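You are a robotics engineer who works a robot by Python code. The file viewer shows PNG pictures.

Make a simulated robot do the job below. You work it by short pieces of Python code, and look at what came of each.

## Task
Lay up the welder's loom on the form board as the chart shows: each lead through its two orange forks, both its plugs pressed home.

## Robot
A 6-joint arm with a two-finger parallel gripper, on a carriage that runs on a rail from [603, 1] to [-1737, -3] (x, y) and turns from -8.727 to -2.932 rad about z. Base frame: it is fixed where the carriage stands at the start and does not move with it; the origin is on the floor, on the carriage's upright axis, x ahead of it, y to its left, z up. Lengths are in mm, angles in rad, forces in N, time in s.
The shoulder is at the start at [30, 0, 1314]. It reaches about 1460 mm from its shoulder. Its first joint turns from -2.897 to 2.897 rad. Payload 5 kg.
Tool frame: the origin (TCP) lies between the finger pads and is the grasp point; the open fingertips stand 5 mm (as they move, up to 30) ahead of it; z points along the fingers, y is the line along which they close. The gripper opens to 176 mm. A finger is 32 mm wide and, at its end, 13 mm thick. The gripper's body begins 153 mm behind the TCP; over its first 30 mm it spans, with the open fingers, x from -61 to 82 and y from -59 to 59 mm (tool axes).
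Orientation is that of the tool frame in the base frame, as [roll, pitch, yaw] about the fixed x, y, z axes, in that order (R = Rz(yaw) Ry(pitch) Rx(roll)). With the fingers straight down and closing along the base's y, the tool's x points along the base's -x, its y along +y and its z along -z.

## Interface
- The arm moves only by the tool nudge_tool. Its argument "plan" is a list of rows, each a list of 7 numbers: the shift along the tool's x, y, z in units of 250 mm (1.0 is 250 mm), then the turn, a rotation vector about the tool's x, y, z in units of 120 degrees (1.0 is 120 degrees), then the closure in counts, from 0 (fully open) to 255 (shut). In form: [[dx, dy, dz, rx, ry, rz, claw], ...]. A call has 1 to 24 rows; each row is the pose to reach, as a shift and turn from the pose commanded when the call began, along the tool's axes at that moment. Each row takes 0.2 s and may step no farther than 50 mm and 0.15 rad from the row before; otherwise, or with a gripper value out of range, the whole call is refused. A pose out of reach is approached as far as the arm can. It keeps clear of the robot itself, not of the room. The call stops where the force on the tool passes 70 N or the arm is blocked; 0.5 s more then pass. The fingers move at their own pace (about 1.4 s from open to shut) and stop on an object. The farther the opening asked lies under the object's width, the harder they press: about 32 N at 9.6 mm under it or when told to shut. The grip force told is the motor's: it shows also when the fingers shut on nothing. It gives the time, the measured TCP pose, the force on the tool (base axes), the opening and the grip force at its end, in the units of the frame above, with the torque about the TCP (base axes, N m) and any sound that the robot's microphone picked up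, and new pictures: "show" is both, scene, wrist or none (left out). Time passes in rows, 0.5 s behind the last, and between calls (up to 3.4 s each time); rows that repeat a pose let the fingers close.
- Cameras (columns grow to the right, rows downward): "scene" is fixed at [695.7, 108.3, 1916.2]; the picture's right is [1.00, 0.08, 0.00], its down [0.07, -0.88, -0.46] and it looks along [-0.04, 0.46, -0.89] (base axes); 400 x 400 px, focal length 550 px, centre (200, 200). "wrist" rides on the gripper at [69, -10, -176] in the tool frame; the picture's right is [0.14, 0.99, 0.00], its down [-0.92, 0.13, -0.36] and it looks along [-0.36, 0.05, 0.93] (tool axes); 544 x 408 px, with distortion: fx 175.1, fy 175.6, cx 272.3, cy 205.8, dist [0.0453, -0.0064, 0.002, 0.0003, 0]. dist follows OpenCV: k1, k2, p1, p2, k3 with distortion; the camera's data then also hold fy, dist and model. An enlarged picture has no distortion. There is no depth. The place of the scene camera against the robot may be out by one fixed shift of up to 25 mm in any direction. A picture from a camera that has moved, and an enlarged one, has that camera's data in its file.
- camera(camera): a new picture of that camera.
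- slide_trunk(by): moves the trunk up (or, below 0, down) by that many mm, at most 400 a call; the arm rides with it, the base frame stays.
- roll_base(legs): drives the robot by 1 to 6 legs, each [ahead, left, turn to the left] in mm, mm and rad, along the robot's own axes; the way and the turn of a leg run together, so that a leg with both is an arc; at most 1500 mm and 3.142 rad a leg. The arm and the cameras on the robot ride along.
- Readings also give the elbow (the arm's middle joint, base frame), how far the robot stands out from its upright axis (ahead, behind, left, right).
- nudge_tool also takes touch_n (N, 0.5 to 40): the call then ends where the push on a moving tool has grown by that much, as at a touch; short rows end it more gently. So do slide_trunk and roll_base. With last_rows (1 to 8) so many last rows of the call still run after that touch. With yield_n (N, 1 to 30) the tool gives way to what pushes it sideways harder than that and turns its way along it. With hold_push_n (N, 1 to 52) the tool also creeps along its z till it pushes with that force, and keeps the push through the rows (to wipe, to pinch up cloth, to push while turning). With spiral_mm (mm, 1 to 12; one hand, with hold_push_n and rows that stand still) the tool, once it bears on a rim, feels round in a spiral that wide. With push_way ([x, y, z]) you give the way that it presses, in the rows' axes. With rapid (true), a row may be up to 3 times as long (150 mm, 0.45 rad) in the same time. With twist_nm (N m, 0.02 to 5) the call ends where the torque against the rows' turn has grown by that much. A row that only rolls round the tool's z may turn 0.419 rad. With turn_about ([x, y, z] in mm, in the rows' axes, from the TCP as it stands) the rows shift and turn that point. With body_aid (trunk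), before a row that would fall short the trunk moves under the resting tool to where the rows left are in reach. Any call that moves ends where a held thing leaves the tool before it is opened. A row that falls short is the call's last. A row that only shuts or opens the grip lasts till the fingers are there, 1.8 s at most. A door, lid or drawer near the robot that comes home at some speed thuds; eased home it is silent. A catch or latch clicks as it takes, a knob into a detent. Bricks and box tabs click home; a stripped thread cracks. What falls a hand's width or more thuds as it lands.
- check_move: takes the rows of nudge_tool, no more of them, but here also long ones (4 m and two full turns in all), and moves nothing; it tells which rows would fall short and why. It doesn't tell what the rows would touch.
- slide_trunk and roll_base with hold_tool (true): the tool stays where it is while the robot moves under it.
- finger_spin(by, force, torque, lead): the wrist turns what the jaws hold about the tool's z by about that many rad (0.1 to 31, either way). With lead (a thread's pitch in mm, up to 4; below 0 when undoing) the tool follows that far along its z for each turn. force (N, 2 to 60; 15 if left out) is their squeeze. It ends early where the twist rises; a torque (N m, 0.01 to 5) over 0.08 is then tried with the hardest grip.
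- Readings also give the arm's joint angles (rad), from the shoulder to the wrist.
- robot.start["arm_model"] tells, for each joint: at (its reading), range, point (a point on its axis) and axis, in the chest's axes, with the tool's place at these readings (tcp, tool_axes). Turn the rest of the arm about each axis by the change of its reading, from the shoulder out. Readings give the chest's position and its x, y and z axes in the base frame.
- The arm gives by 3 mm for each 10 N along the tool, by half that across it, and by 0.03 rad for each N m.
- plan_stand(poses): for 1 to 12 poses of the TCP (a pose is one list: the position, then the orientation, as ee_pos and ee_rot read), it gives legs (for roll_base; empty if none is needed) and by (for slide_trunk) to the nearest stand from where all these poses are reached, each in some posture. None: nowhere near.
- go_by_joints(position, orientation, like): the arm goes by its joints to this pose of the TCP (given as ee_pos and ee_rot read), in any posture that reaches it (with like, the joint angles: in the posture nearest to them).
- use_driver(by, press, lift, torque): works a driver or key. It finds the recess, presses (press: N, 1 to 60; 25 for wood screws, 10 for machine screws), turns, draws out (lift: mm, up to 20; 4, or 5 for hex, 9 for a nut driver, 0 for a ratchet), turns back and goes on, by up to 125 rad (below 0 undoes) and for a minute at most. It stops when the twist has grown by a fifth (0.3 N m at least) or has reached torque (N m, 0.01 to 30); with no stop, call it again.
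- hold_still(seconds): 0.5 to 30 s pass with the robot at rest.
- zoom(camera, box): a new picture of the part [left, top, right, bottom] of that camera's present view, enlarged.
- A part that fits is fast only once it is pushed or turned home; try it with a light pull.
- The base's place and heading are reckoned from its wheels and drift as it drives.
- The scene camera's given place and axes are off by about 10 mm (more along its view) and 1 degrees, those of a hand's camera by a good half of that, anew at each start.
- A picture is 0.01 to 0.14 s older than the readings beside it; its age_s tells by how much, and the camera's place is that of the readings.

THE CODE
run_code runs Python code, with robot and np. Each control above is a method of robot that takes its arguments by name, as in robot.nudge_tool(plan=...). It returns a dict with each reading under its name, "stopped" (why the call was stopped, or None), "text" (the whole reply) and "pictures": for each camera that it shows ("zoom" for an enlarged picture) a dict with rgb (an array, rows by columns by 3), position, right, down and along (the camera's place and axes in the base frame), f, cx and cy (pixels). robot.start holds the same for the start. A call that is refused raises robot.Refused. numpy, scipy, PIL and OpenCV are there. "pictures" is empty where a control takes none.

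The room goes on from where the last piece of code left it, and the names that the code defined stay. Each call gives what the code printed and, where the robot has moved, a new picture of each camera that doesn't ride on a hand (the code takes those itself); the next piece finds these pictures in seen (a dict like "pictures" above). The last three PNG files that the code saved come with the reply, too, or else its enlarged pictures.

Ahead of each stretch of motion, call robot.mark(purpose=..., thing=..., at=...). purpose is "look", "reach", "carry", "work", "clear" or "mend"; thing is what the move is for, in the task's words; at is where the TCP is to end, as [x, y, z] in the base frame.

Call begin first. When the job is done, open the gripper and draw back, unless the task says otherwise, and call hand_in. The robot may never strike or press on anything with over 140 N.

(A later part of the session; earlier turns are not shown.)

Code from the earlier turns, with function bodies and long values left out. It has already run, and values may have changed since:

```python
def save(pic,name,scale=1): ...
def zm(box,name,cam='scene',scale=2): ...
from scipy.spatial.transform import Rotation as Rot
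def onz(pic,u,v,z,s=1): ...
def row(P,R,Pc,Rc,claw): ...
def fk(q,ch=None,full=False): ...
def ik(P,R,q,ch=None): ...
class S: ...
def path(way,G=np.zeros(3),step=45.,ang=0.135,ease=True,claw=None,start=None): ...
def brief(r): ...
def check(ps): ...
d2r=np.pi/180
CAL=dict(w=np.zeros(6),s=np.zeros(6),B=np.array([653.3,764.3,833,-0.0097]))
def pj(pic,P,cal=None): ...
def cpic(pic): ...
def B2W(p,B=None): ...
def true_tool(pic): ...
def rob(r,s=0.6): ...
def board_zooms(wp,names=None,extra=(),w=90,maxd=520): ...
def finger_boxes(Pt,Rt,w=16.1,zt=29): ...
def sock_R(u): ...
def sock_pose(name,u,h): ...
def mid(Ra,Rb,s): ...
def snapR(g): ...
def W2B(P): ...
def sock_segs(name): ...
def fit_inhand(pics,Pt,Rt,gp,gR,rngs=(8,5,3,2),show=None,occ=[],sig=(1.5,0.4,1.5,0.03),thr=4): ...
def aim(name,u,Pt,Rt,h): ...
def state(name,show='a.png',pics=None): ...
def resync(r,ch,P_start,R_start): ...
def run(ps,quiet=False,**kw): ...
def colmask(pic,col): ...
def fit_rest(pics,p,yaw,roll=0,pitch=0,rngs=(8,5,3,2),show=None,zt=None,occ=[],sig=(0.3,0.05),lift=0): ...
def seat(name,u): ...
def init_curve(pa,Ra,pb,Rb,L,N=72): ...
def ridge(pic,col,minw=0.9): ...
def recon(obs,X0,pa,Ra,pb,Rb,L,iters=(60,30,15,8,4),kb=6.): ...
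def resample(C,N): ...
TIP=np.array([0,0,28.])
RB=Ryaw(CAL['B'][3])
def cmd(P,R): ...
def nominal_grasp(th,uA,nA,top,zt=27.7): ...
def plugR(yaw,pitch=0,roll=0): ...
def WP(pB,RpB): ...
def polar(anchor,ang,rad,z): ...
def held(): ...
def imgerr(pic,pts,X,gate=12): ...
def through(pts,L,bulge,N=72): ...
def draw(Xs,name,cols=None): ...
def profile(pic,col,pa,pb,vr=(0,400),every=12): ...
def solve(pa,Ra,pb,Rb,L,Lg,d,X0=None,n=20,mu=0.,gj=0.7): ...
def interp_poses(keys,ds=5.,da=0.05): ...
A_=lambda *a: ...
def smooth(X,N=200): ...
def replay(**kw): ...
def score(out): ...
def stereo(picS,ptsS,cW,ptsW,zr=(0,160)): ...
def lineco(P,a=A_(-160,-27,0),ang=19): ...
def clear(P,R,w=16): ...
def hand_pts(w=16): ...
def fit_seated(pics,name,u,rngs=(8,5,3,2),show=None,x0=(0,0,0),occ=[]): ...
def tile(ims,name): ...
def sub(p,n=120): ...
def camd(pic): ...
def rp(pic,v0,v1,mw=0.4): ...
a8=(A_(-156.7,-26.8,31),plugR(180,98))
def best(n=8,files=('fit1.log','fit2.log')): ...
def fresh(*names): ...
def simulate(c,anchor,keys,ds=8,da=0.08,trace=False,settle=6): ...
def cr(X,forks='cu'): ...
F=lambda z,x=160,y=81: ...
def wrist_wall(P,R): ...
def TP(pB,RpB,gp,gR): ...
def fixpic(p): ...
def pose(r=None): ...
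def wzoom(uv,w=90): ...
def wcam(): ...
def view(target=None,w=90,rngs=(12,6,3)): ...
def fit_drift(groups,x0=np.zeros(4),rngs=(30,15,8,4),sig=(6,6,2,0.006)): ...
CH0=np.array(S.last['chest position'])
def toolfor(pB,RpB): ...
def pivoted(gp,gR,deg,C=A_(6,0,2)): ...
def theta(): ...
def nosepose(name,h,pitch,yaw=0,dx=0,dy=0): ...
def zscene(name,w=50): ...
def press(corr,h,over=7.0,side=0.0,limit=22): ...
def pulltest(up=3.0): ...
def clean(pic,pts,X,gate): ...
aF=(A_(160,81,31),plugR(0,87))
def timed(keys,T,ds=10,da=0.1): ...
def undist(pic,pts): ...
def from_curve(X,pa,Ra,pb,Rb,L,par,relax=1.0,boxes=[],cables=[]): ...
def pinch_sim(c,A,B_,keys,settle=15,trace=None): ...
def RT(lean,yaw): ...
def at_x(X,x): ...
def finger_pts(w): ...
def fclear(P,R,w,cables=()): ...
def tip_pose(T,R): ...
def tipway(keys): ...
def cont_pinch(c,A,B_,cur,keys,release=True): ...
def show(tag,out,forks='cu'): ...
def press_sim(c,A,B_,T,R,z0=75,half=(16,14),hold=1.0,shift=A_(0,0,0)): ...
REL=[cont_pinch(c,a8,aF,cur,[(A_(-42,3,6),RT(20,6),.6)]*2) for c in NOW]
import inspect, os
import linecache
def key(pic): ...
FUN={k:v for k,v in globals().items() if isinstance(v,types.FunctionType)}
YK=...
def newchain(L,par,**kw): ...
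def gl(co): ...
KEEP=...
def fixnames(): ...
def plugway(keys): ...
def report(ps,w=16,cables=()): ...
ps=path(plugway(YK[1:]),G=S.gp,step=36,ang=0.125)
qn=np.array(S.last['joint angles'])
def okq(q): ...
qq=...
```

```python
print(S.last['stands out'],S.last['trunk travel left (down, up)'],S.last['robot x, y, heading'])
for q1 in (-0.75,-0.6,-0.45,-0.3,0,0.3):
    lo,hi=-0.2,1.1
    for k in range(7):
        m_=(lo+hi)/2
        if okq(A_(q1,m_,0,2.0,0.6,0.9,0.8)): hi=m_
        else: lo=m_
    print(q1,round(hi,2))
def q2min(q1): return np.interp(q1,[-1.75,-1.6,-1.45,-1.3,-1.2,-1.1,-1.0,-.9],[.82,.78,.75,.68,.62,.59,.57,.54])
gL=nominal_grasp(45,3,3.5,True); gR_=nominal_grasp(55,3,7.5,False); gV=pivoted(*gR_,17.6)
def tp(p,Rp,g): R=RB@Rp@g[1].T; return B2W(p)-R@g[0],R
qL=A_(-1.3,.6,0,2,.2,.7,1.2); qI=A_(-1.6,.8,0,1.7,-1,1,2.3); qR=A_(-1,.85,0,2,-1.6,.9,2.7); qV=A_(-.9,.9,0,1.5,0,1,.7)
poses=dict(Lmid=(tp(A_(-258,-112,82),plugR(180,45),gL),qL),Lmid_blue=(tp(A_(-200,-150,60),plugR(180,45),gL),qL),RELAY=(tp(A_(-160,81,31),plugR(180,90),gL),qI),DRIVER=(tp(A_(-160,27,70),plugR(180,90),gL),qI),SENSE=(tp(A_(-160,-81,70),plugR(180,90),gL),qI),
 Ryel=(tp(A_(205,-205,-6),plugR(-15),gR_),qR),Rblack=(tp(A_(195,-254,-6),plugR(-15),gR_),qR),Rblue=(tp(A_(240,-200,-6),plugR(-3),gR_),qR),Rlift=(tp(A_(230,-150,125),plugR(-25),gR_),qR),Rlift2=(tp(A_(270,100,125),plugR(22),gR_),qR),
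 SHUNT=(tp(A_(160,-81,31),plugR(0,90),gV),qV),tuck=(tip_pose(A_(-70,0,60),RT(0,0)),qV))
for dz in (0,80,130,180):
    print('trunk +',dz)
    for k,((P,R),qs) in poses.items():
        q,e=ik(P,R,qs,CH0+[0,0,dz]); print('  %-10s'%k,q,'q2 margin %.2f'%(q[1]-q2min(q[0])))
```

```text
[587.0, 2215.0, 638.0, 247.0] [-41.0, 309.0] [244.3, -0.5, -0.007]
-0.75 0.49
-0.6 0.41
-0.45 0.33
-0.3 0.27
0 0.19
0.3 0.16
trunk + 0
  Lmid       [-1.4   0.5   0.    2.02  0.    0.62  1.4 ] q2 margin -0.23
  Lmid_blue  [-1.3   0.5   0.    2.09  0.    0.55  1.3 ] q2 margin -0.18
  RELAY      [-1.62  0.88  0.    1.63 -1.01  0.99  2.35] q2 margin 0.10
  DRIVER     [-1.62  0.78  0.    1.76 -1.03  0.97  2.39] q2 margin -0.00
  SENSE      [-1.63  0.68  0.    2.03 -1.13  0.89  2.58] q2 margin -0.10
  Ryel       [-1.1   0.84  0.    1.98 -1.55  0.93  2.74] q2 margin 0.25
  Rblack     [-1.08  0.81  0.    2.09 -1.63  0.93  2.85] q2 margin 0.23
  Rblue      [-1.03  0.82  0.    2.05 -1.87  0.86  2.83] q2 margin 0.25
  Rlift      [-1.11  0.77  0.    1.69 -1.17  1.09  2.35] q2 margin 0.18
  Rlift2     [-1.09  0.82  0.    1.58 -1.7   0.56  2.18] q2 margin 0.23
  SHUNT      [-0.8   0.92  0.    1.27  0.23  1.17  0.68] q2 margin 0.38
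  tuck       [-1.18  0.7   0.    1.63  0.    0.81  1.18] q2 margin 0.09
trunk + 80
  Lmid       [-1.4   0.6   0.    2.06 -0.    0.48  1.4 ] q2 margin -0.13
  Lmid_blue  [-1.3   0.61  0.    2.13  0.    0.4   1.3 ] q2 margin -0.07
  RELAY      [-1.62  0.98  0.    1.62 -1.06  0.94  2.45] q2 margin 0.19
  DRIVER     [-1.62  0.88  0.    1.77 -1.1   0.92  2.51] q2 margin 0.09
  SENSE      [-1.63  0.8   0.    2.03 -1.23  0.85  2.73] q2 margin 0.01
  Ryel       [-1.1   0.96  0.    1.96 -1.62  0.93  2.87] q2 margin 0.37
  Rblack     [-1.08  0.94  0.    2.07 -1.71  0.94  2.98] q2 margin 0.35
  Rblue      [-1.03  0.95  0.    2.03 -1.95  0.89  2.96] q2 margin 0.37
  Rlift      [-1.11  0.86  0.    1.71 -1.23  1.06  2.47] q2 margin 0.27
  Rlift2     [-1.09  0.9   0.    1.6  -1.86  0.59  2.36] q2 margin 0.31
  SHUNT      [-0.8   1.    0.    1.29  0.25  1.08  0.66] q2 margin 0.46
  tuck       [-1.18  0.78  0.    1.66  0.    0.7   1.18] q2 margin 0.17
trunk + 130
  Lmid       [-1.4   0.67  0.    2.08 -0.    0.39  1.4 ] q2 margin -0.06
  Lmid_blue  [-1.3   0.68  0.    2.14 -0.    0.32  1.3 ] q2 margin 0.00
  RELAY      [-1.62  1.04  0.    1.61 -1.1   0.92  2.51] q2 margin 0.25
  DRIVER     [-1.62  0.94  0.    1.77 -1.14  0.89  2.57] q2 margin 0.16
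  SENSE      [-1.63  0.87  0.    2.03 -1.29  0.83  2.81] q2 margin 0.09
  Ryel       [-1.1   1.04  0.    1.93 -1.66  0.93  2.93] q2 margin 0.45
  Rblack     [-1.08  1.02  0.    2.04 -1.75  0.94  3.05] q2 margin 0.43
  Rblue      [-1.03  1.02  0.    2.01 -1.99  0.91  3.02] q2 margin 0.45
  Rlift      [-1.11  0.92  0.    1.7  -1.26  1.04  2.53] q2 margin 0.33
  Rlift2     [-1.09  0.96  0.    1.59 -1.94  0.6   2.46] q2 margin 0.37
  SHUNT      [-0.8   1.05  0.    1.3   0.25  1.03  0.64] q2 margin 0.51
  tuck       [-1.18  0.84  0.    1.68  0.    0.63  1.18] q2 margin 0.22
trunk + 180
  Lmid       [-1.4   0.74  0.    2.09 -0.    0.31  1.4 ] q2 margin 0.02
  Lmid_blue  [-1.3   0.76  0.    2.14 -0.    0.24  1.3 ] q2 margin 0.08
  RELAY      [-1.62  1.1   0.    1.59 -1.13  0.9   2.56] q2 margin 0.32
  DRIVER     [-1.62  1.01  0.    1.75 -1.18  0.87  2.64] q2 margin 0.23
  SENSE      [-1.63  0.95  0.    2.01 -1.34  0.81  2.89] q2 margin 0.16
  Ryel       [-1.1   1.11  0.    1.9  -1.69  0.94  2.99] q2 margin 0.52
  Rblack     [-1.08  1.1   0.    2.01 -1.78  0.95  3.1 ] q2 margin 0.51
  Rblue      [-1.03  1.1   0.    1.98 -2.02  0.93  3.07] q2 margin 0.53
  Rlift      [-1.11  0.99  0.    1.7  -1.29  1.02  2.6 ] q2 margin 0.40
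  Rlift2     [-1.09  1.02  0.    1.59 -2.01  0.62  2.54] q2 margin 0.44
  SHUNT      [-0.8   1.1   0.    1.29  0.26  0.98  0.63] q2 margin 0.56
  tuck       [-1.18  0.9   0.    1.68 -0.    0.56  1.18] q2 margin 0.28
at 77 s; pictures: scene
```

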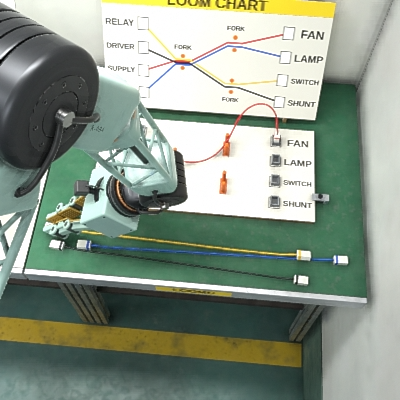

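```python
pl=[[*map(float,P),*map(float,Rot.from_matrix(R).as_euler('xyz'))] for (P,R),_ in poses.values()]
print(robot.plan_stand(poses=pl)['text'])
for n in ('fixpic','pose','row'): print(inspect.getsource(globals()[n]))
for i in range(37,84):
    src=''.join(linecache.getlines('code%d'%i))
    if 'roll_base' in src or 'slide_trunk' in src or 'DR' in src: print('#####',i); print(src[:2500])
print(robot.start['text'][:1500])
```

```text
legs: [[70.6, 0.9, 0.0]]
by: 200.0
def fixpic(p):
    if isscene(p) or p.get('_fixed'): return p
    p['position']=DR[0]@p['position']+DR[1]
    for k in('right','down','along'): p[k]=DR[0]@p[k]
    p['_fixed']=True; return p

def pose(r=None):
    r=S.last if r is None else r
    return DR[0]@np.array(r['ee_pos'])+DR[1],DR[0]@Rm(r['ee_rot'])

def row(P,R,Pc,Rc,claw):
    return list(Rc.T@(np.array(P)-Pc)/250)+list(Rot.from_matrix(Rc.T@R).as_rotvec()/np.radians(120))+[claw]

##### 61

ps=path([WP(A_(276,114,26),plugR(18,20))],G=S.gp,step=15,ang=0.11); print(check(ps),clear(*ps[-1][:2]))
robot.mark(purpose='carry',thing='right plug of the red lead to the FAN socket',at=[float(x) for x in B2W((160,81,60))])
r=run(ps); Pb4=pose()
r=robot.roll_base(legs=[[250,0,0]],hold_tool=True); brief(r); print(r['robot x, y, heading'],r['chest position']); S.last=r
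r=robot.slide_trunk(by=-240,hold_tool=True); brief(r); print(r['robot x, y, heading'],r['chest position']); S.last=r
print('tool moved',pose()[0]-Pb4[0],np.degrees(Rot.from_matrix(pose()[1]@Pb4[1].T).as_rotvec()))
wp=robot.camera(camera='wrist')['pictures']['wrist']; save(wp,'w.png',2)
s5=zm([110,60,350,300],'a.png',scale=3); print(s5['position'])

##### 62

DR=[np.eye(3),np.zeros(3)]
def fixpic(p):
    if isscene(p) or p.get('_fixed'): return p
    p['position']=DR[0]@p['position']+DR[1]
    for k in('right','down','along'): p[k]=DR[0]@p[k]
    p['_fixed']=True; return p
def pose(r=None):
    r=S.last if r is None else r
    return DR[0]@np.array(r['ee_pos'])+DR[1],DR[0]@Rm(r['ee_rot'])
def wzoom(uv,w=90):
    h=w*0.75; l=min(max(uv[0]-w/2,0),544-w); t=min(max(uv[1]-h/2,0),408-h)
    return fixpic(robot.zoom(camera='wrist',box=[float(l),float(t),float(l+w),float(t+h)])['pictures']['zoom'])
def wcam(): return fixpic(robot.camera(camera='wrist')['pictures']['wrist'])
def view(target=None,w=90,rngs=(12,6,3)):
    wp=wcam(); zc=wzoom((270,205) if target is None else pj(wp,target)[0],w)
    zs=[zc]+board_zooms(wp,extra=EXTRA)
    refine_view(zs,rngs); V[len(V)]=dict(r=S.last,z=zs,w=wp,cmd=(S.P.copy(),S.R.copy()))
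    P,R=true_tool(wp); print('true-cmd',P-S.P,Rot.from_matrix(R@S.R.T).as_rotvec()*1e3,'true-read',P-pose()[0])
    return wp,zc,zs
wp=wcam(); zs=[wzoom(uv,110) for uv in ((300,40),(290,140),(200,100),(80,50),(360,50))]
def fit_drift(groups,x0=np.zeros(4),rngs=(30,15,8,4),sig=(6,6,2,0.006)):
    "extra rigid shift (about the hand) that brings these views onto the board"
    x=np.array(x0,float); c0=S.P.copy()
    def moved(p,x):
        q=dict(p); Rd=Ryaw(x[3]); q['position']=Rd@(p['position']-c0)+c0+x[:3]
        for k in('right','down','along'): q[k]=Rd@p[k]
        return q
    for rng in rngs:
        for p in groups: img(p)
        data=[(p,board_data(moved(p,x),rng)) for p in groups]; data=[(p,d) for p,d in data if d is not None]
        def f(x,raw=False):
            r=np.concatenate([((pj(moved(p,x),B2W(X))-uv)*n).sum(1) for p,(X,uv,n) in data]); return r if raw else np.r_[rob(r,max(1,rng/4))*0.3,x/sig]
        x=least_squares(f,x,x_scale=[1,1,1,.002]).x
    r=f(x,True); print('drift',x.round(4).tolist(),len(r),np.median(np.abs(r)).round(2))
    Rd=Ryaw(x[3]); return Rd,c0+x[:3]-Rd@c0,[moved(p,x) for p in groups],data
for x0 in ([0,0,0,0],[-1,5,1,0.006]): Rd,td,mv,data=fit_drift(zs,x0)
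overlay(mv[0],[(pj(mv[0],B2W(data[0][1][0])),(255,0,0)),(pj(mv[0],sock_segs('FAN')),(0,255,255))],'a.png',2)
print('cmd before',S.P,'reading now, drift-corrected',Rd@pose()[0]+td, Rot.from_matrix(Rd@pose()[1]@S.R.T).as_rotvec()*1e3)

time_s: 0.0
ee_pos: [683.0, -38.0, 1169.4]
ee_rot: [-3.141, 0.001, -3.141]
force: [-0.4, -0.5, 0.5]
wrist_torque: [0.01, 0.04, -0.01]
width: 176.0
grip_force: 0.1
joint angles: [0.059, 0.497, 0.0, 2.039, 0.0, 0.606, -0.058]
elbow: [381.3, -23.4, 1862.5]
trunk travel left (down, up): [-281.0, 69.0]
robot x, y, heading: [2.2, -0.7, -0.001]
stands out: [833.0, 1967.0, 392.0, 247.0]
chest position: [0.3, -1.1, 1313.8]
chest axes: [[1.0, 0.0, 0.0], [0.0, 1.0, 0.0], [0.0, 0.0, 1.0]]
at 77 s; pictures: scene
```

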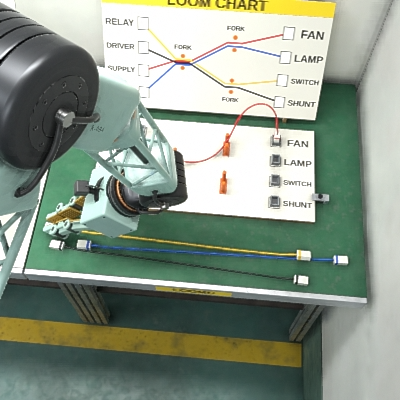

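```python
def q2min(q1): return np.interp(q1,[-1.75,-1.6,-1.45,-1.3,-1.2,-1.1,-1.0,-.9,-.75,-.6,-.45,-.3,0,.3],[.82,.78,.75,.68,.62,.59,.57,.54,.49,.41,.33,.27,.19,.16])
for psi,dx,dz in ((0.9,0,0),(1.1,0,0),(1.1,0,-35),(1.1,-60,0)):
    print('turn',psi,dx,dz); ch=CH0+[dx+30*np.cos(psi)-30,30*np.sin(psi),dz]
    for k,((P,R),qs) in poses.items():
        q,e=ik(P,R,qs,ch); q[0]+=psi; print('  %-10s'%k,q,'q2 margin %.2f'%(q[1]-q2min(q[0])))
```

```text
turn 0.9 0 0
  Lmid       [-0.48  0.47  0.    2.07  0.    0.6   1.38] q2 margin 0.13
  Lmid_blue  [-0.37  0.48  0.    2.13  0.    0.53  1.27] q2 margin 0.18
  RELAY      [-0.7   0.86  0.    1.69 -1.04  0.96  2.39] q2 margin 0.39
  DRIVER     [-0.71  0.76  0.    1.83 -1.06  0.94  2.43] q2 margin 0.29
  SENSE      [-0.71  0.67  0.    2.08 -1.17  0.87  2.62] q2 margin 0.20
  Ryel       [-0.17  0.83  0.    2.01 -1.59  0.92  2.78] q2 margin 0.60
  Rblack     [-0.15  0.81  0.    2.12 -1.68  0.92  2.88] q2 margin 0.58
  Rblue      [-0.1   0.81  0.    2.09 -1.92  0.86  2.86] q2 margin 0.60
  Rlift      [-0.18  0.75  0.    1.73 -1.2   1.07  2.37] q2 margin 0.51
  Rlift2     [-0.16  0.8   0.    1.62 -1.76  0.55  2.23] q2 margin 0.56
  SHUNT      [0.13 0.91 0.   1.3  0.23 1.16 0.65] q2 margin 0.73
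  tuck       [-0.26  0.68  0.    1.67  0.    0.79  1.15] q2 margin 0.42
turn 1.1 0 0
  Lmid       [-0.27  0.47  0.    2.07  0.    0.6   1.37] q2 margin 0.21
  Lmid_blue  [-0.16  0.48  0.    2.14  0.    0.53  1.26] q2 margin 0.24
  RELAY      [-0.5   0.85  0.    1.7  -1.05  0.95  2.39] q2 margin 0.50
  DRIVER     [-0.5   0.75  0.    1.83 -1.07  0.94  2.43] q2 margin 0.40
  SENSE      [-0.5   0.66  0.    2.09 -1.18  0.87  2.62] q2 margin 0.30
  Ryel       [ 0.04  0.83  0.    2.01 -1.6   0.92  2.78] q2 margin 0.65
  Rblack     [ 0.06  0.81  0.    2.12 -1.69  0.92  2.88] q2 margin 0.62
  Rblue      [ 0.11  0.81  0.    2.09 -1.93  0.85  2.86] q2 margin 0.64
  Rlift      [ 0.02  0.75  0.    1.73 -1.21  1.07  2.37] q2 margin 0.57
  Rlift2     [ 0.04  0.8   0.    1.62 -1.77  0.55  2.23] q2 margin 0.61
  SHUNT      [0.33 0.91 0.   1.3  0.23 1.16 0.65] q2 margin 0.75
  tuck       [-0.05  0.68  0.    1.68  0.    0.79  1.15] q2 margin 0.48
turn 1.1 0 -35
  Lmid       [-0.27  0.43  0.    2.05  0.    0.66  1.37] q2 margin 0.17
  Lmid_blue  [-0.16  0.43  0.    2.11  0.    0.6   1.26] q2 margin 0.20
  RELAY      [-0.5   0.81  0.    1.7  -1.02  0.98  2.35] q2 margin 0.46
  DRIVER     [-0.5   0.71  0.    1.82 -1.04  0.96  2.38] q2 margin 0.36
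  SENSE      [-0.5   0.61  0.    2.08 -1.14  0.89  2.55] q2 margin 0.25
  Ryel       [ 0.04  0.78  0.    2.01 -1.57  0.92  2.72] q2 margin 0.60
  Rblack     [ 0.06  0.75  0.    2.12 -1.65  0.91  2.82] q2 margin 0.57
  Rblue      [ 0.11  0.76  0.    2.09 -1.89  0.84  2.8 ] q2 margin 0.58
  Rlift      [ 0.02  0.71  0.    1.72 -1.18  1.08  2.32] q2 margin 0.53
  Rlift2     [ 0.04  0.76  0.    1.61 -1.69  0.54  2.14] q2 margin 0.58
  SHUNT      [0.33 0.88 0.   1.28 0.22 1.21 0.66] q2 margin 0.72
  tuck       [-0.05  0.65  0.    1.65  0.    0.84  1.15] q2 margin 0.44
turn 1.1 -60 0
  Lmid       [-0.18  0.49  0.    2.04  0.    0.61  1.28] q2 margin 0.25
  Lmid_blue  [-0.07  0.5   0.    2.09  0.    0.55  1.17] q2 margin 0.29
  RELAY      [-0.42  0.85  0.    1.7  -1.09  0.92  2.37] q2 margin 0.53
  DRIVER     [-0.42  0.75  0.    1.83 -1.12  0.9   2.41] q2 margin 0.44
  SENSE      [-0.41  0.66  0.    2.09 -1.26  0.84  2.61] q2 margin 0.35
  Ryel       [ 0.11  0.85  0.    1.94 -1.63  0.89  2.71] q2 margin 0.67
  Rblack     [ 0.14  0.82  0.    2.05 -1.72  0.89  2.81] q2 margin 0.65
  Rblue      [ 0.18  0.84  0.    2.   -1.96  0.81  2.8 ] q2 margin 0.66
  Rlift      [ 0.09  0.79  0.    1.65 -1.22  1.04  2.31] q2 margin 0.60
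  Rlift2     [ 0.1   0.83  0.    1.54 -1.74  0.5   2.15] q2 margin 0.65
  SHUNT      [0.38 0.98 0.   1.14 0.21 1.26 0.63] q2 margin 0.82
  tuck       [0.02 0.71 0.   1.61 0.   0.83 1.08] q2 margin 0.52
at 77 s; pictures: none, as the robot has not moved
```

```python
fixnames()
ps=path(plugway([(A_(-302,-178,28),plugR(178.2,3))]),G=S.gp,step=24); t_=check(ps); print(len(ps),t_)
assert t_.startswith('every')
robot.mark(purpose='carry',thing='left plug of the yellow lead to the RELAY socket',at=[float(v) for v in toolfor(A_(-160,81,47),plugR(180,90))[0]])
r=run(ps); Pb4=pose(); Cb4=(S.P.copy(),S.R.copy())
wpb,zcb,zsb=view(); Tb4=true_tool(wpb)
r=robot.roll_base(legs=[[0,0,1.0]],hold_tool=True); brief(r); print(r['robot x, y, heading'],r['chest position'],r['chest axes']); S.last=r
print('tool moved',pose()[0]-Pb4[0],np.degrees(Rot.from_matrix(pose()[1]@Pb4[1].T).as_rotvec()))
wp=wcam(); save(wp,'w.png',2)
```

```text
restored roll
restored res
2 every row is in reach
t 78.2 pos [363.8, 584.6, 887.7] rot [-3.137, -0.727, 3.112] F [-0.6, -0.6, 0.1] M [-0.01, 0.04, 0.03] w 16.3 gf 31.8 q [-1.087, 0.674, 0.0, 2.086, 0.817, 0.951, 0.428] | stopped: None
    {"joints allow a turn about the tool's z of": [2.443, -3.316]}
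   off cmd [ 1.   -0.5  -0.64] [-0.21 -0.34  0.2 ]
view: n 169 med 0.14 inl 0.93 dv [ 0.41  0.14 -1.09 -1.78  5.93 -0.82]
true-cmd [1.86 0.23 0.43] [ 1.48 -7.1   0.47] true-read [0.85 0.73 1.08]
t 86.8 pos [365.0, 583.6, 887.6] rot [3.139, -0.734, 3.113] F [0.5, 0.2, -0.1] M [-0.03, 0.01, 0.02] w 16.3 gf 31.7 q [-0.045, 0.663, 0.0, 2.126, 0.81, 0.944, 0.382] | stopped: None
[246.0, -1.2, 0.995] [246.6, 0.6, 1077.4] [[0.5462, 0.8377, 0.0], [-0.8377, 0.5462, 0.0001], [0.0001, 0.0, 1.0]]
tool moved [ 1.2 -1.  -0.1] [ 0.32  0.39 -0.22]
at 87 s; pictures: scene, w.png
```

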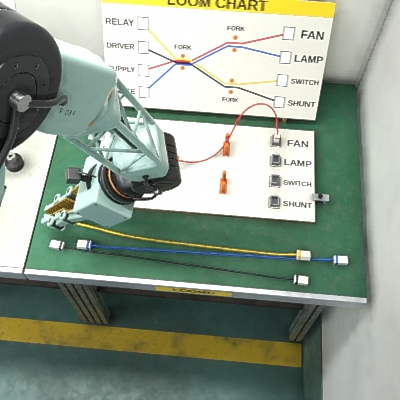

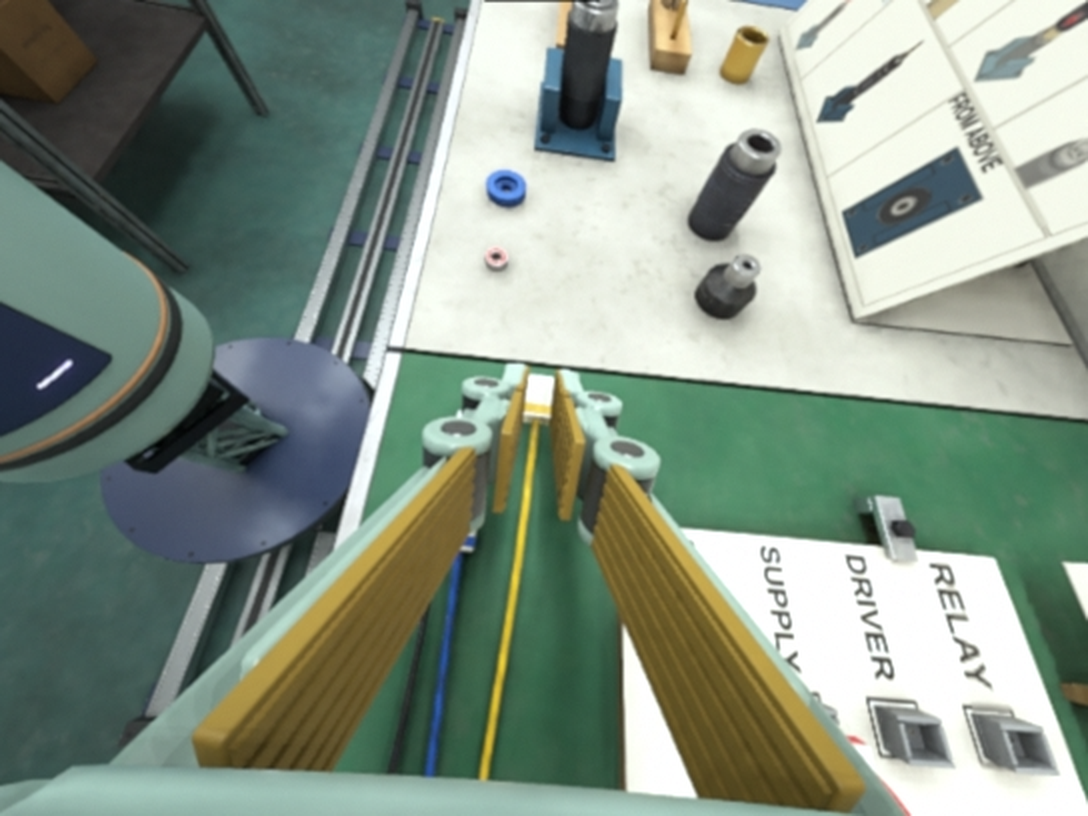

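```python
wp,zc,zs=view(rngs=(25,12,6,3)); Pt,Rt=true_tool(wp)
Rd,td,mv,data=fit_drift(zs[1:])
psi=np.arctan2(0.8377,0.5462); CH0=A_(246.6+30*np.cos(psi)-30,0.6+30*np.sin(psi),1077.4); q0=np.array(robot.start['arm_model']['at']); q0[0]+=psi; KEEP['CH0']=CH0; KEEP['q0']=q0
print(fk(np.array(S.last['joint angles']))[0],S.last['ee_pos'])
print('tool true moved',Pt-Tb4[0],Rot.from_matrix(Rt@Tb4[1].T).as_rotvec()*1e3)
S.off=(A_(1.5,0.0,1.0),np.eye(3))
ps=path(plugway(YK[2:]),G=S.gp,step=36,ang=0.125)
report(ps,16,[REL[0].X])
```

```text
view: n 167 med 0.06 inl 0.9 dv [-1.34  0.14  0.12  0.48  4.32  0.01]
true-cmd [ 1.84 -0.8  -0.45] [ 5.09  1.27 -2.34] true-read [-0.36  0.7   0.29]
drift [0.019, -0.049, 0.05, 0.0001] 168 0.18
[365.42 583.97 888.3 ] [365.0, 583.6, 887.6]
tool true moved [-0.02 -1.03 -0.89] [ 3.62  8.37 -2.79]
[-314. -174.   41.] 255 {'chart': 290, 'wall': 373, 'posts': 176, 'board': 69, 'table': 43} {'cab0': 137.4} [-0.07  2.13  0.78  0.9   0.44]
[-308. -167.   50.] 255 {'chart': 285, 'wall': 405, 'posts': 193, 'board': 69, 'table': 54} {'cab0': 154.4} [-0.13  2.13  0.7   0.81  0.56]
[-302. -157.   59.] 255 {'chart': 279, 'wall': 440, 'posts': 211, 'board': 69, 'table': 64} {'cab0': 154.3} [-0.18  2.13  0.59  0.74  0.7 ]
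[-294. -145.   66.] 255 {'chart': 270, 'wall': 478, 'posts': 219, 'board': 70, 'table': 74} {'cab0': 149.7} [-0.24  2.12  0.45  0.67  0.88]
[-286. -131.   72.] 255 {'chart': 261, 'wall': 505, 'posts': 214, 'board': 72, 'table': 81} {'cab0': 143.4} [-0.3   2.1   0.28  0.63  1.08]
[-277. -117.   76.] 255 {'chart': 248, 'wall': 525, 'posts': 209, 'board': 76, 'table': 88} {'cab0': 132.2} [-0.36  2.08  0.07  0.6   1.31]
[-267. -101.   79.] 255 {'chart': 234, 'wall': 542, 'posts': 196, 'board': 81, 'table': 90} {'cab0': 118.8} [-0.42  2.06 -0.15  0.6   1.55]
[-256.  -81.   82.] 255 {'chart': 215, 'wall': 558, 'posts': 181, 'board': 82, 'table': 91} {'cab0': 104.4} [-0.48  2.02 -0.36  0.63  1.77]
[-244.  -58.   84.] 255 {'chart': 193, 'wall': 574, 'posts': 166, 'board': 80, 'table': 91} {'cab0': 90.1} [-0.53  1.98 -0.54  0.68  1.96]
[-231.  -32.   85.] 255 {'chart': 169, 'wall': 575, 'posts': 152, 'board': 78, 'table': 90} {'cab0': 77.5} [-0.57  1.94 -0.7   0.75  2.11]
[-217.   -6.   85.] 255 {'chart': 145, 'wall': 562, 'posts': 140, 'board': 77, 'table': 89} {'cab0': 67.2} [-0.6   1.89 -0.83  0.84  2.24]
[-200.   24.   81.] 255 {'chart': 116, 'wall': 545, 'posts': 124, 'board': 72, 'table': 84} {'cab0': 59.5} [-0.61  1.82 -0.9   0.9   2.28]
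[-182.   54.   71.] 255 {'chart': 84, 'wall': 529, 'posts': 109, 'board': 60, 'table': 72} {'cab0': 64.2} [-0.61  1.75 -0.95  0.94  2.3 ]
[-170.   77.   48.] 255 {'chart': 53, 'wall': 517, 'posts': 98, 'board': 37, 'table': 49} {'cab0': 77.0} [-0.61  1.7  -1.01  0.97  2.35]
[-168.   81.   33.] 255 {'chart': 42, 'wall': 515, 'posts': 96, 'board': 22, 'table': 34} {'cab0': 78.7} [-0.61  1.69 -1.03  0.97  2.37]
every row is in reach
at 87 s; pictures: scene, 577_zoom.png, 578_zoom.png, 579_zoom.png
```

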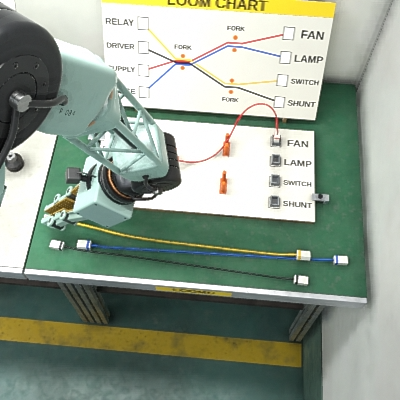

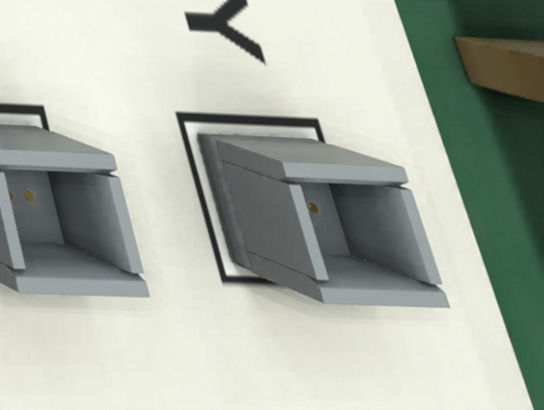

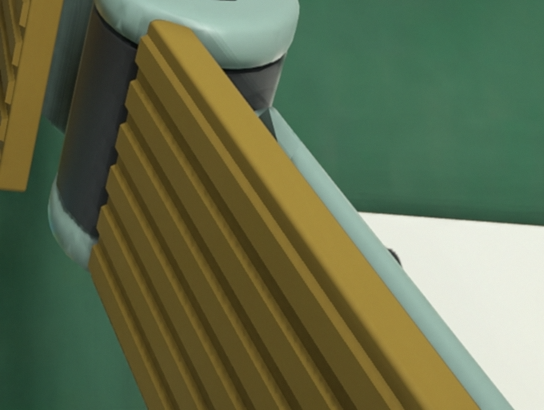

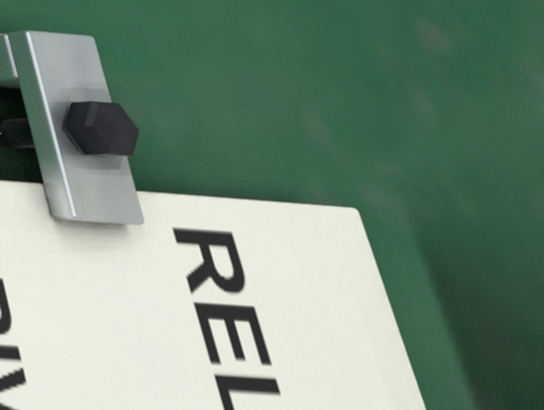

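```python
r=run(ps)
wp,zc,zs=view(); Pt,Rt=true_tool(wp); sz=zscene('RELAY',66)
a_,g_=state('RELAY'); save(wp,'w.png',2); sY=zm([100,70,360,300],'b.png',scale=2.5)
```

```text
t 90.4 pos [474.1, 844.5, 887.3] rot [3.139, 0.787, -3.139] F [0.1, 0.0, 0.4] M [0.02, 0.04, 0.04] w 16.3 gf 31.4 q [-0.607, 0.831, 0.0, 1.7, -1.035, 0.962, 2.372] | stopped: None
    {"joints allow a turn about the tool's z of": [0.524, -5.236]}
   off cmd [1.76 0.13 2.01] [ 0.11 -0.09  0.18]
view: n 502 med 0.22 inl 0.85 dv [ 1.74  1.06  0.22 -1.79 -1.48 -0.99]
true-cmd [ 1.4  -0.07  2.12] [ 3.35 -0.21  3.6 ] true-read [-0.36 -0.21  0.11]
in hand: change [ 0.34 -0.06  1.34] 0.71 deg [(81, np.float64(0.55)), (209, np.float64(0.16))]
nose rel socket rim [0.27 0.09 6.94] dir [-0.7   0.19]
at 90 s; pictures: scene, a.png, w.png, b.png
```

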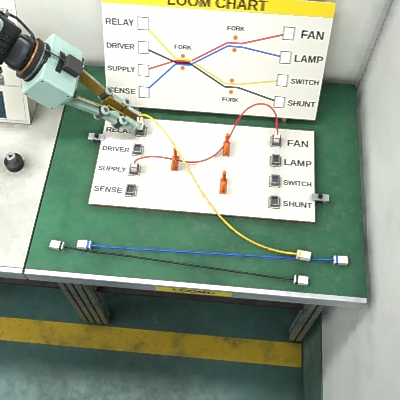

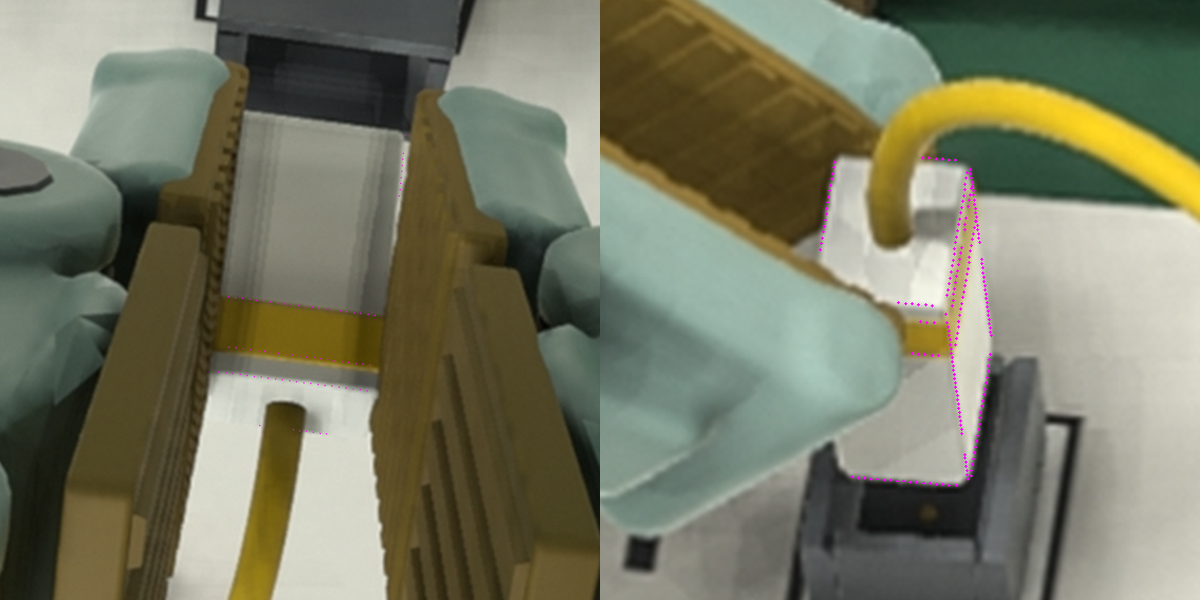

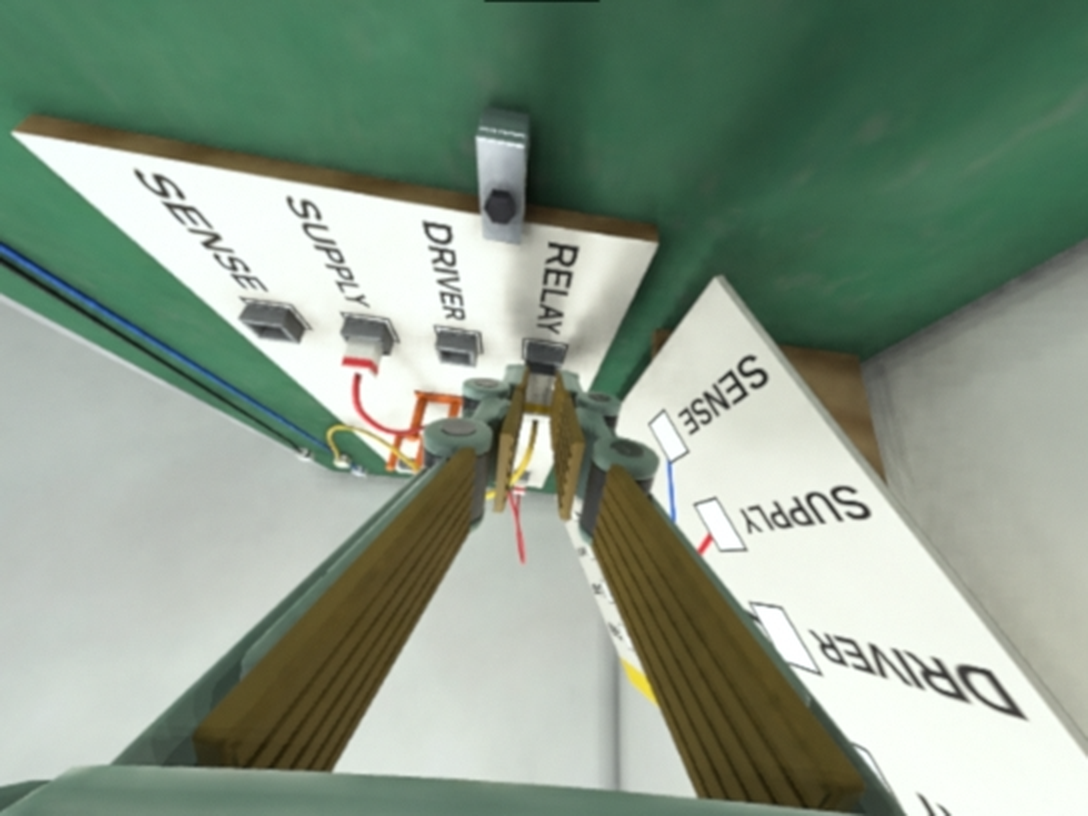

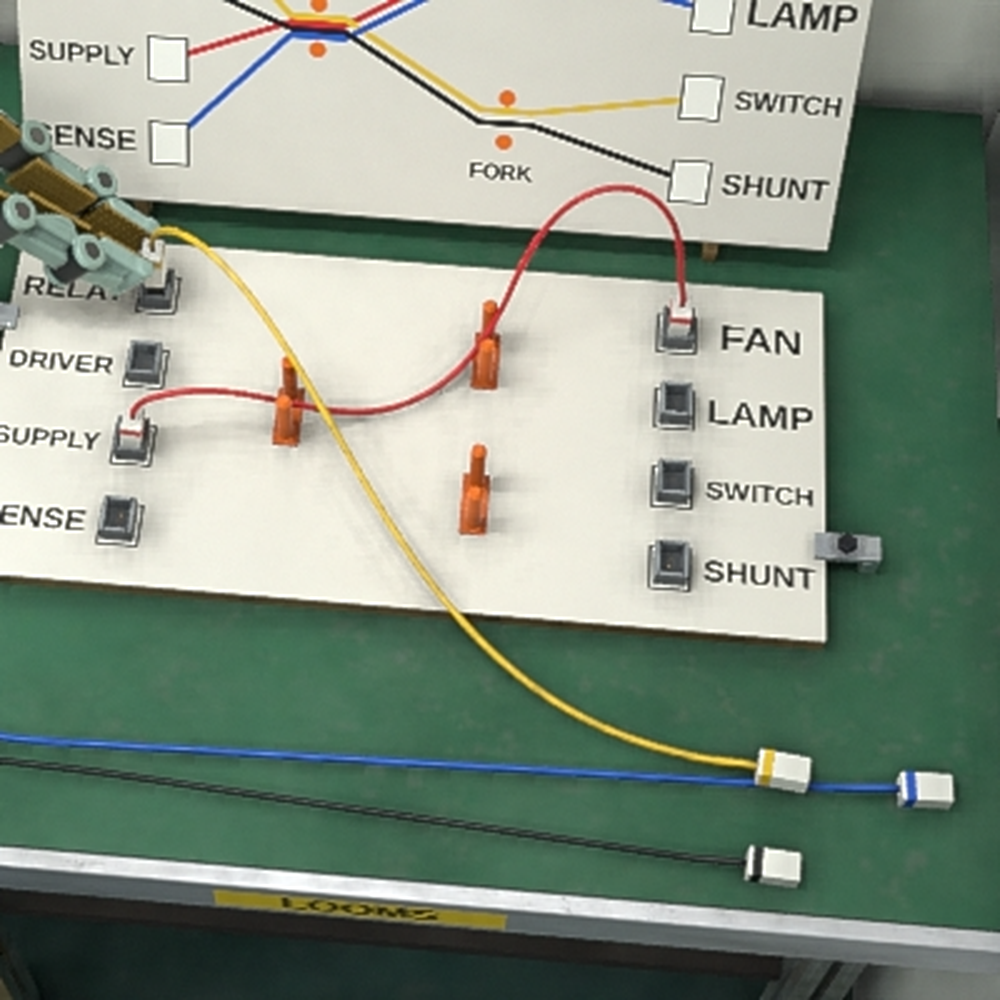

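```python
S.gp,S.gR=a_,g_
robot.mark(purpose='work',thing='press the yellow plug home in RELAY',at=[float(v) for v in S.P-[0,0,17]])
r=press(A_(-0.3,-0.1,0),6.9,over=7.0,side=0.25,limit=24); print(r['text'][-300:])
wp,zc,zs=view(); Pt,Rt=true_tool(wp); sz=zscene('RELAY',66)
a_,g_=state('RELAY')
```

```text
t 92.8 pos [473.6, 843.9, 868.3] rot [3.134, 0.797, -3.14] F [-6.9, 0.2, 21.4] M [-0.01, -0.47, -0.03] w 16.3 gf 31.4 q [-0.611, 0.857, 0.0, 1.702, -1.061, 0.96, 2.41] | stopped: None
    {"joints allow a turn about the tool's z of": [0.524, -5.411], 'heard': 'snap'}
   off cmd [-0.19 -0.37  6.91] [ 0.31 -0.66  0.32]
the tool's z of: [0.524, -5.411]
trunk travel left (down, up): [-43.0, 307.0]
robot x, y, heading: [245.9, -1.2, 0.995]
stands out: [864.0, 1325.0, 1926.0, 564.0]
chest position: [245.9, -0.3, 1076.7]
chest axes: [[0.5459, 0.8378, 0.0008], [-0.8378, 0.5459, 0.0], [-0.0004, -0.0007, 1.0]]
heard: snap
view: n 498 med 0.3 inl 0.88 dv [ 1.64  1.65  0.44  1.07 -1.07 -1.36]
true-cmd [-0.56  0.33  8.36] [  4.66 -13.04   3.24] true-read [-0.36  0.7   1.45]
in hand: change [ 0.06 -0.27 -0.22] 0.09 deg [(80, np.float64(0.4)), (131, np.float64(0.38))]
nose rel socket rim [ -0.04   0.16 -10.24] dir [-0.06  0.26]
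at 93 s; pictures: scene, a.png
```

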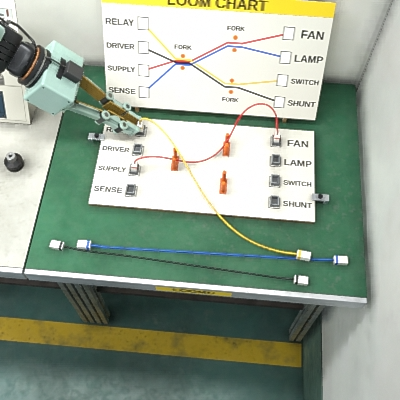

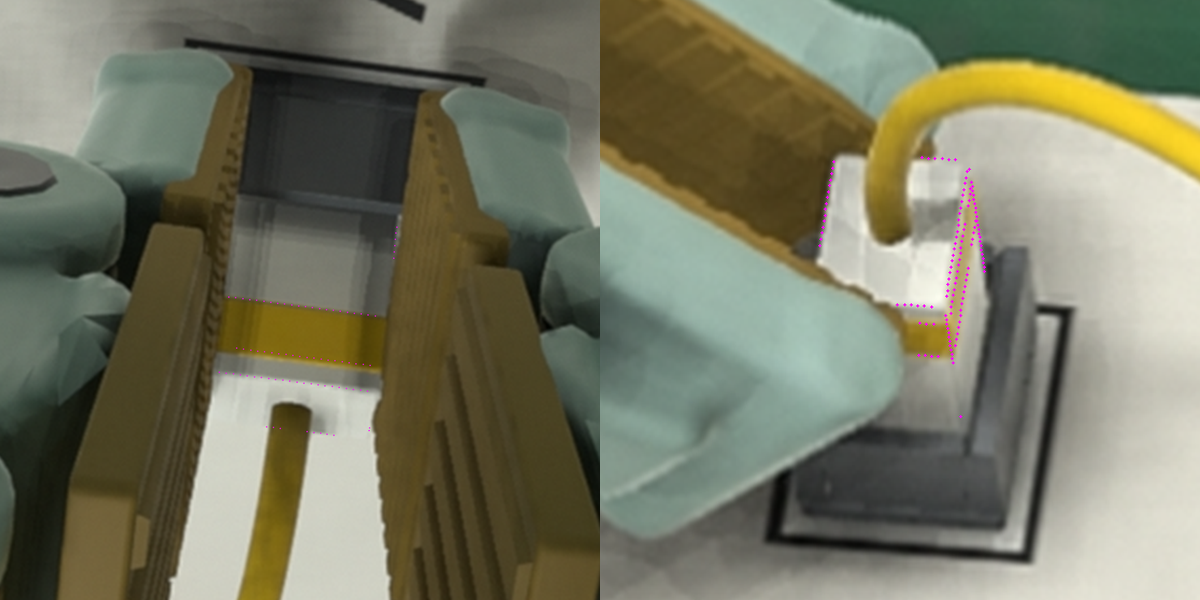

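```python
robot.mark(purpose='work',thing='light pull on the yellow plug in RELAY',at=[float(v) for v in S.seat])
r=pulltest(3.2)
wp,zc,zs=view(); Pt,Rt=true_tool(wp); sz=zscene('RELAY',66)
a_,g_=state('RELAY')
zr=zm([270,222,337,289],'b.png',scale=2); sY=zm([110,80,330,300],'c.png',scale=2.5)
zW1=wzoom((205,205),110); save(zW1,'w.png',2)
```

```text
t 93.8 pos [472.1, 843.5, 869.8] rot [3.137, 0.782, -3.137] F [-1.9, 4.2, -2.4] M [0.11, 0.07, 0.09] w 16.3 gf 32.3 q [-0.607, 0.848, 0.0, 1.703, -1.049, 0.948, 2.395] | stopped: None
    {"joints allow a turn about the tool's z of": [0.524, -5.411]}
   off cmd [ 0.06 -0.77 -1.79] [0.19 0.2  0.37]
view: n 460 med 0.27 inl 0.89 dv [ 0.58 -0.33  0.59 -4.13 -2.12  1.8 ]
true-cmd [ 1.59  0.31 -1.35] [4.08 1.17 3.79] true-read [1.53 1.08 0.44]
in hand: change [ 0.06 -0.26 -0.19] 0.05 deg [(79, np.float64(0.41)), (134, np.float64(0.43))]
nose rel socket rim [ -0.09   0.14 -10.17] dir [-0.83  0.23]
at 94 s; pictures: scene, b.png, c.png, w.png
```

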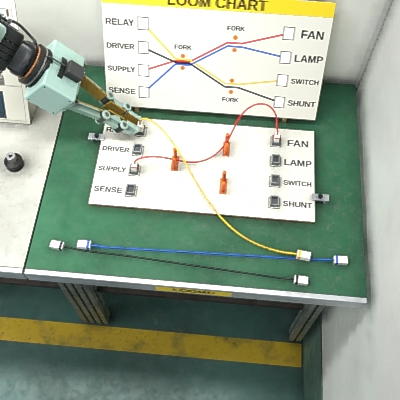

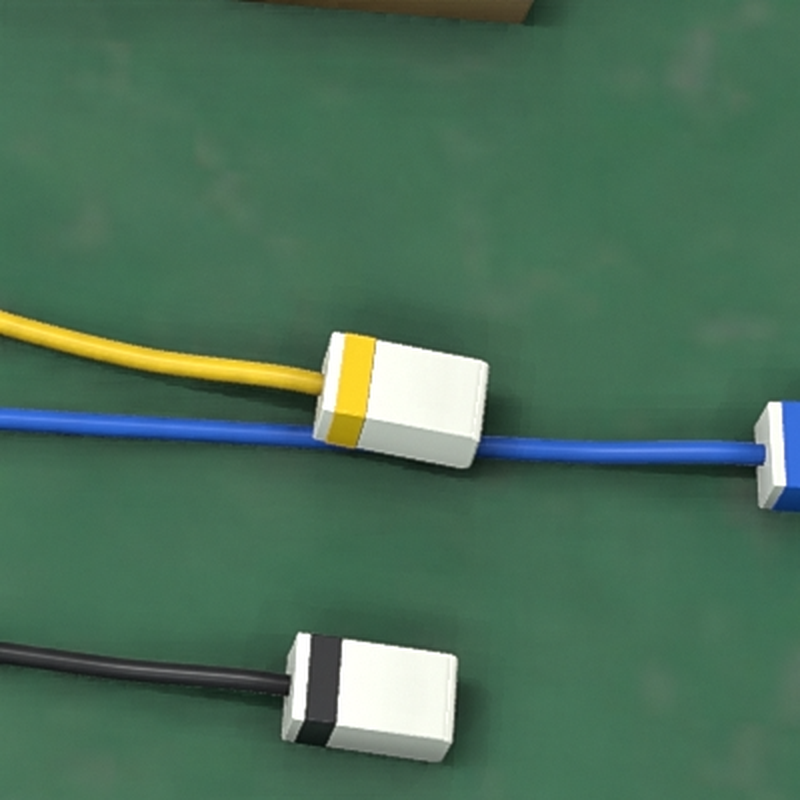

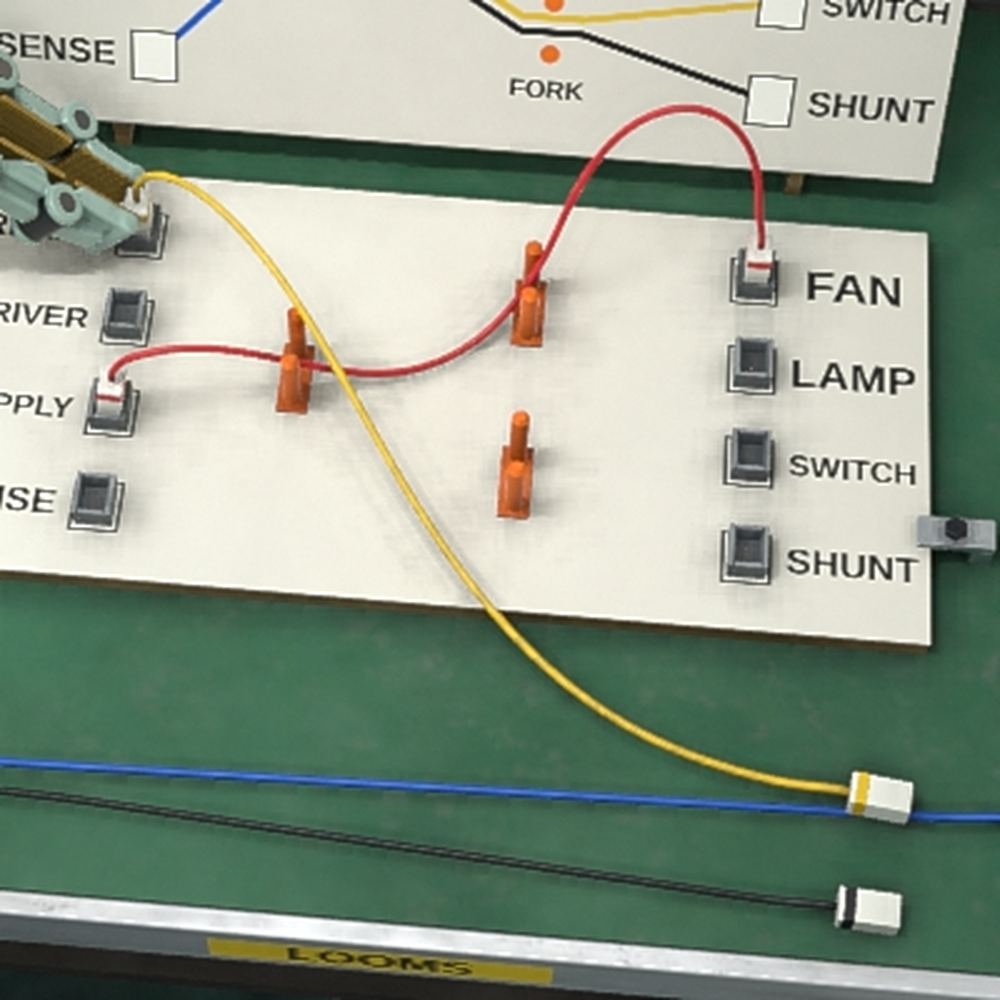

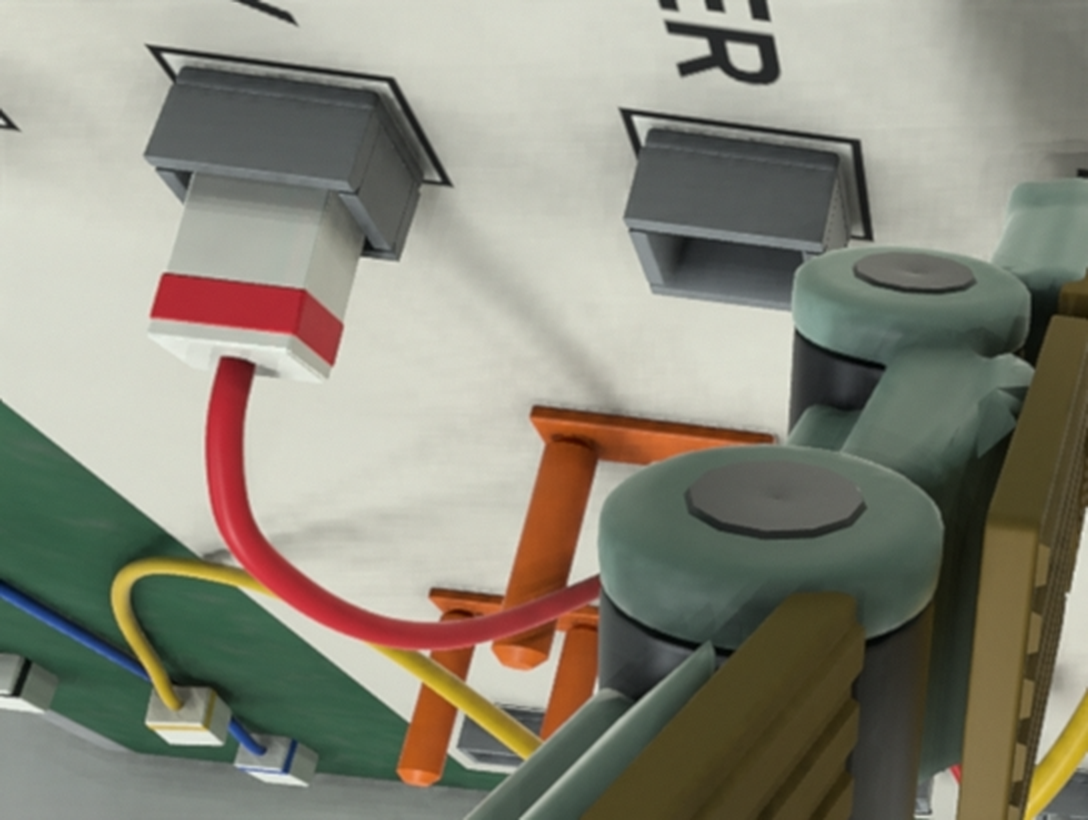

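```python
pR=B2W((212,-199,-4)); zW2=wzoom(pj(wp,pR)[0],40)
pR2,RR2=fit_rest([zr,zW2],pR,-5*d2r,roll=-12*d2r,rngs=(14,8,5,3,2),show='a.png',sig=(0.5,0.1)); print(W2B(pR2))
blue=[W2B(onz(cpic(zr),u,v,CAL['B'][2]-10,2)) for u,v in ((0,418),(160,428),(310,436),(485,446),(620,453),(760,455))]; print(np.array(blue))
zW3=wzoom((250,235),130); save(zW3,'b.png',2)
obsR=[(sY,clean(sY,ridge(sY,'red',0.5),REL[0].X,40)),(zW1,clean(zW1,ridge(zW1,'red',1.2),REL[0].X[:5],12))]
XR=recon(obsR,resample(smooth(REL[0].X),51),*a8,*aF,493,iters=(30,15,8,4,3),kb=4); print(cr(XR))
draw([XR,REL[0].X],'c.png')
```

```text
plug [873.09 565.3  831.46] yaw,roll,pitch [-4.76 -4.26  7.23] [(232, 0.62), (192, 0.61)]
[ 211.19 -198.6    -1.95]
[[ 155.5  -207.07  -10.  ]
 [ 183.94 -206.4   -10.  ]
 [ 210.57 -205.51  -10.  ]
 [ 241.61 -204.61  -10.  ]
 [ 265.52 -203.77  -10.  ]
 [ 290.33 -201.9   -10.  ]]
{'c': [(-8.0, 30.2)], 'u': [(-28.2, 76.2)]}
at 94 s; pictures: a.png, b.png, c.png
```

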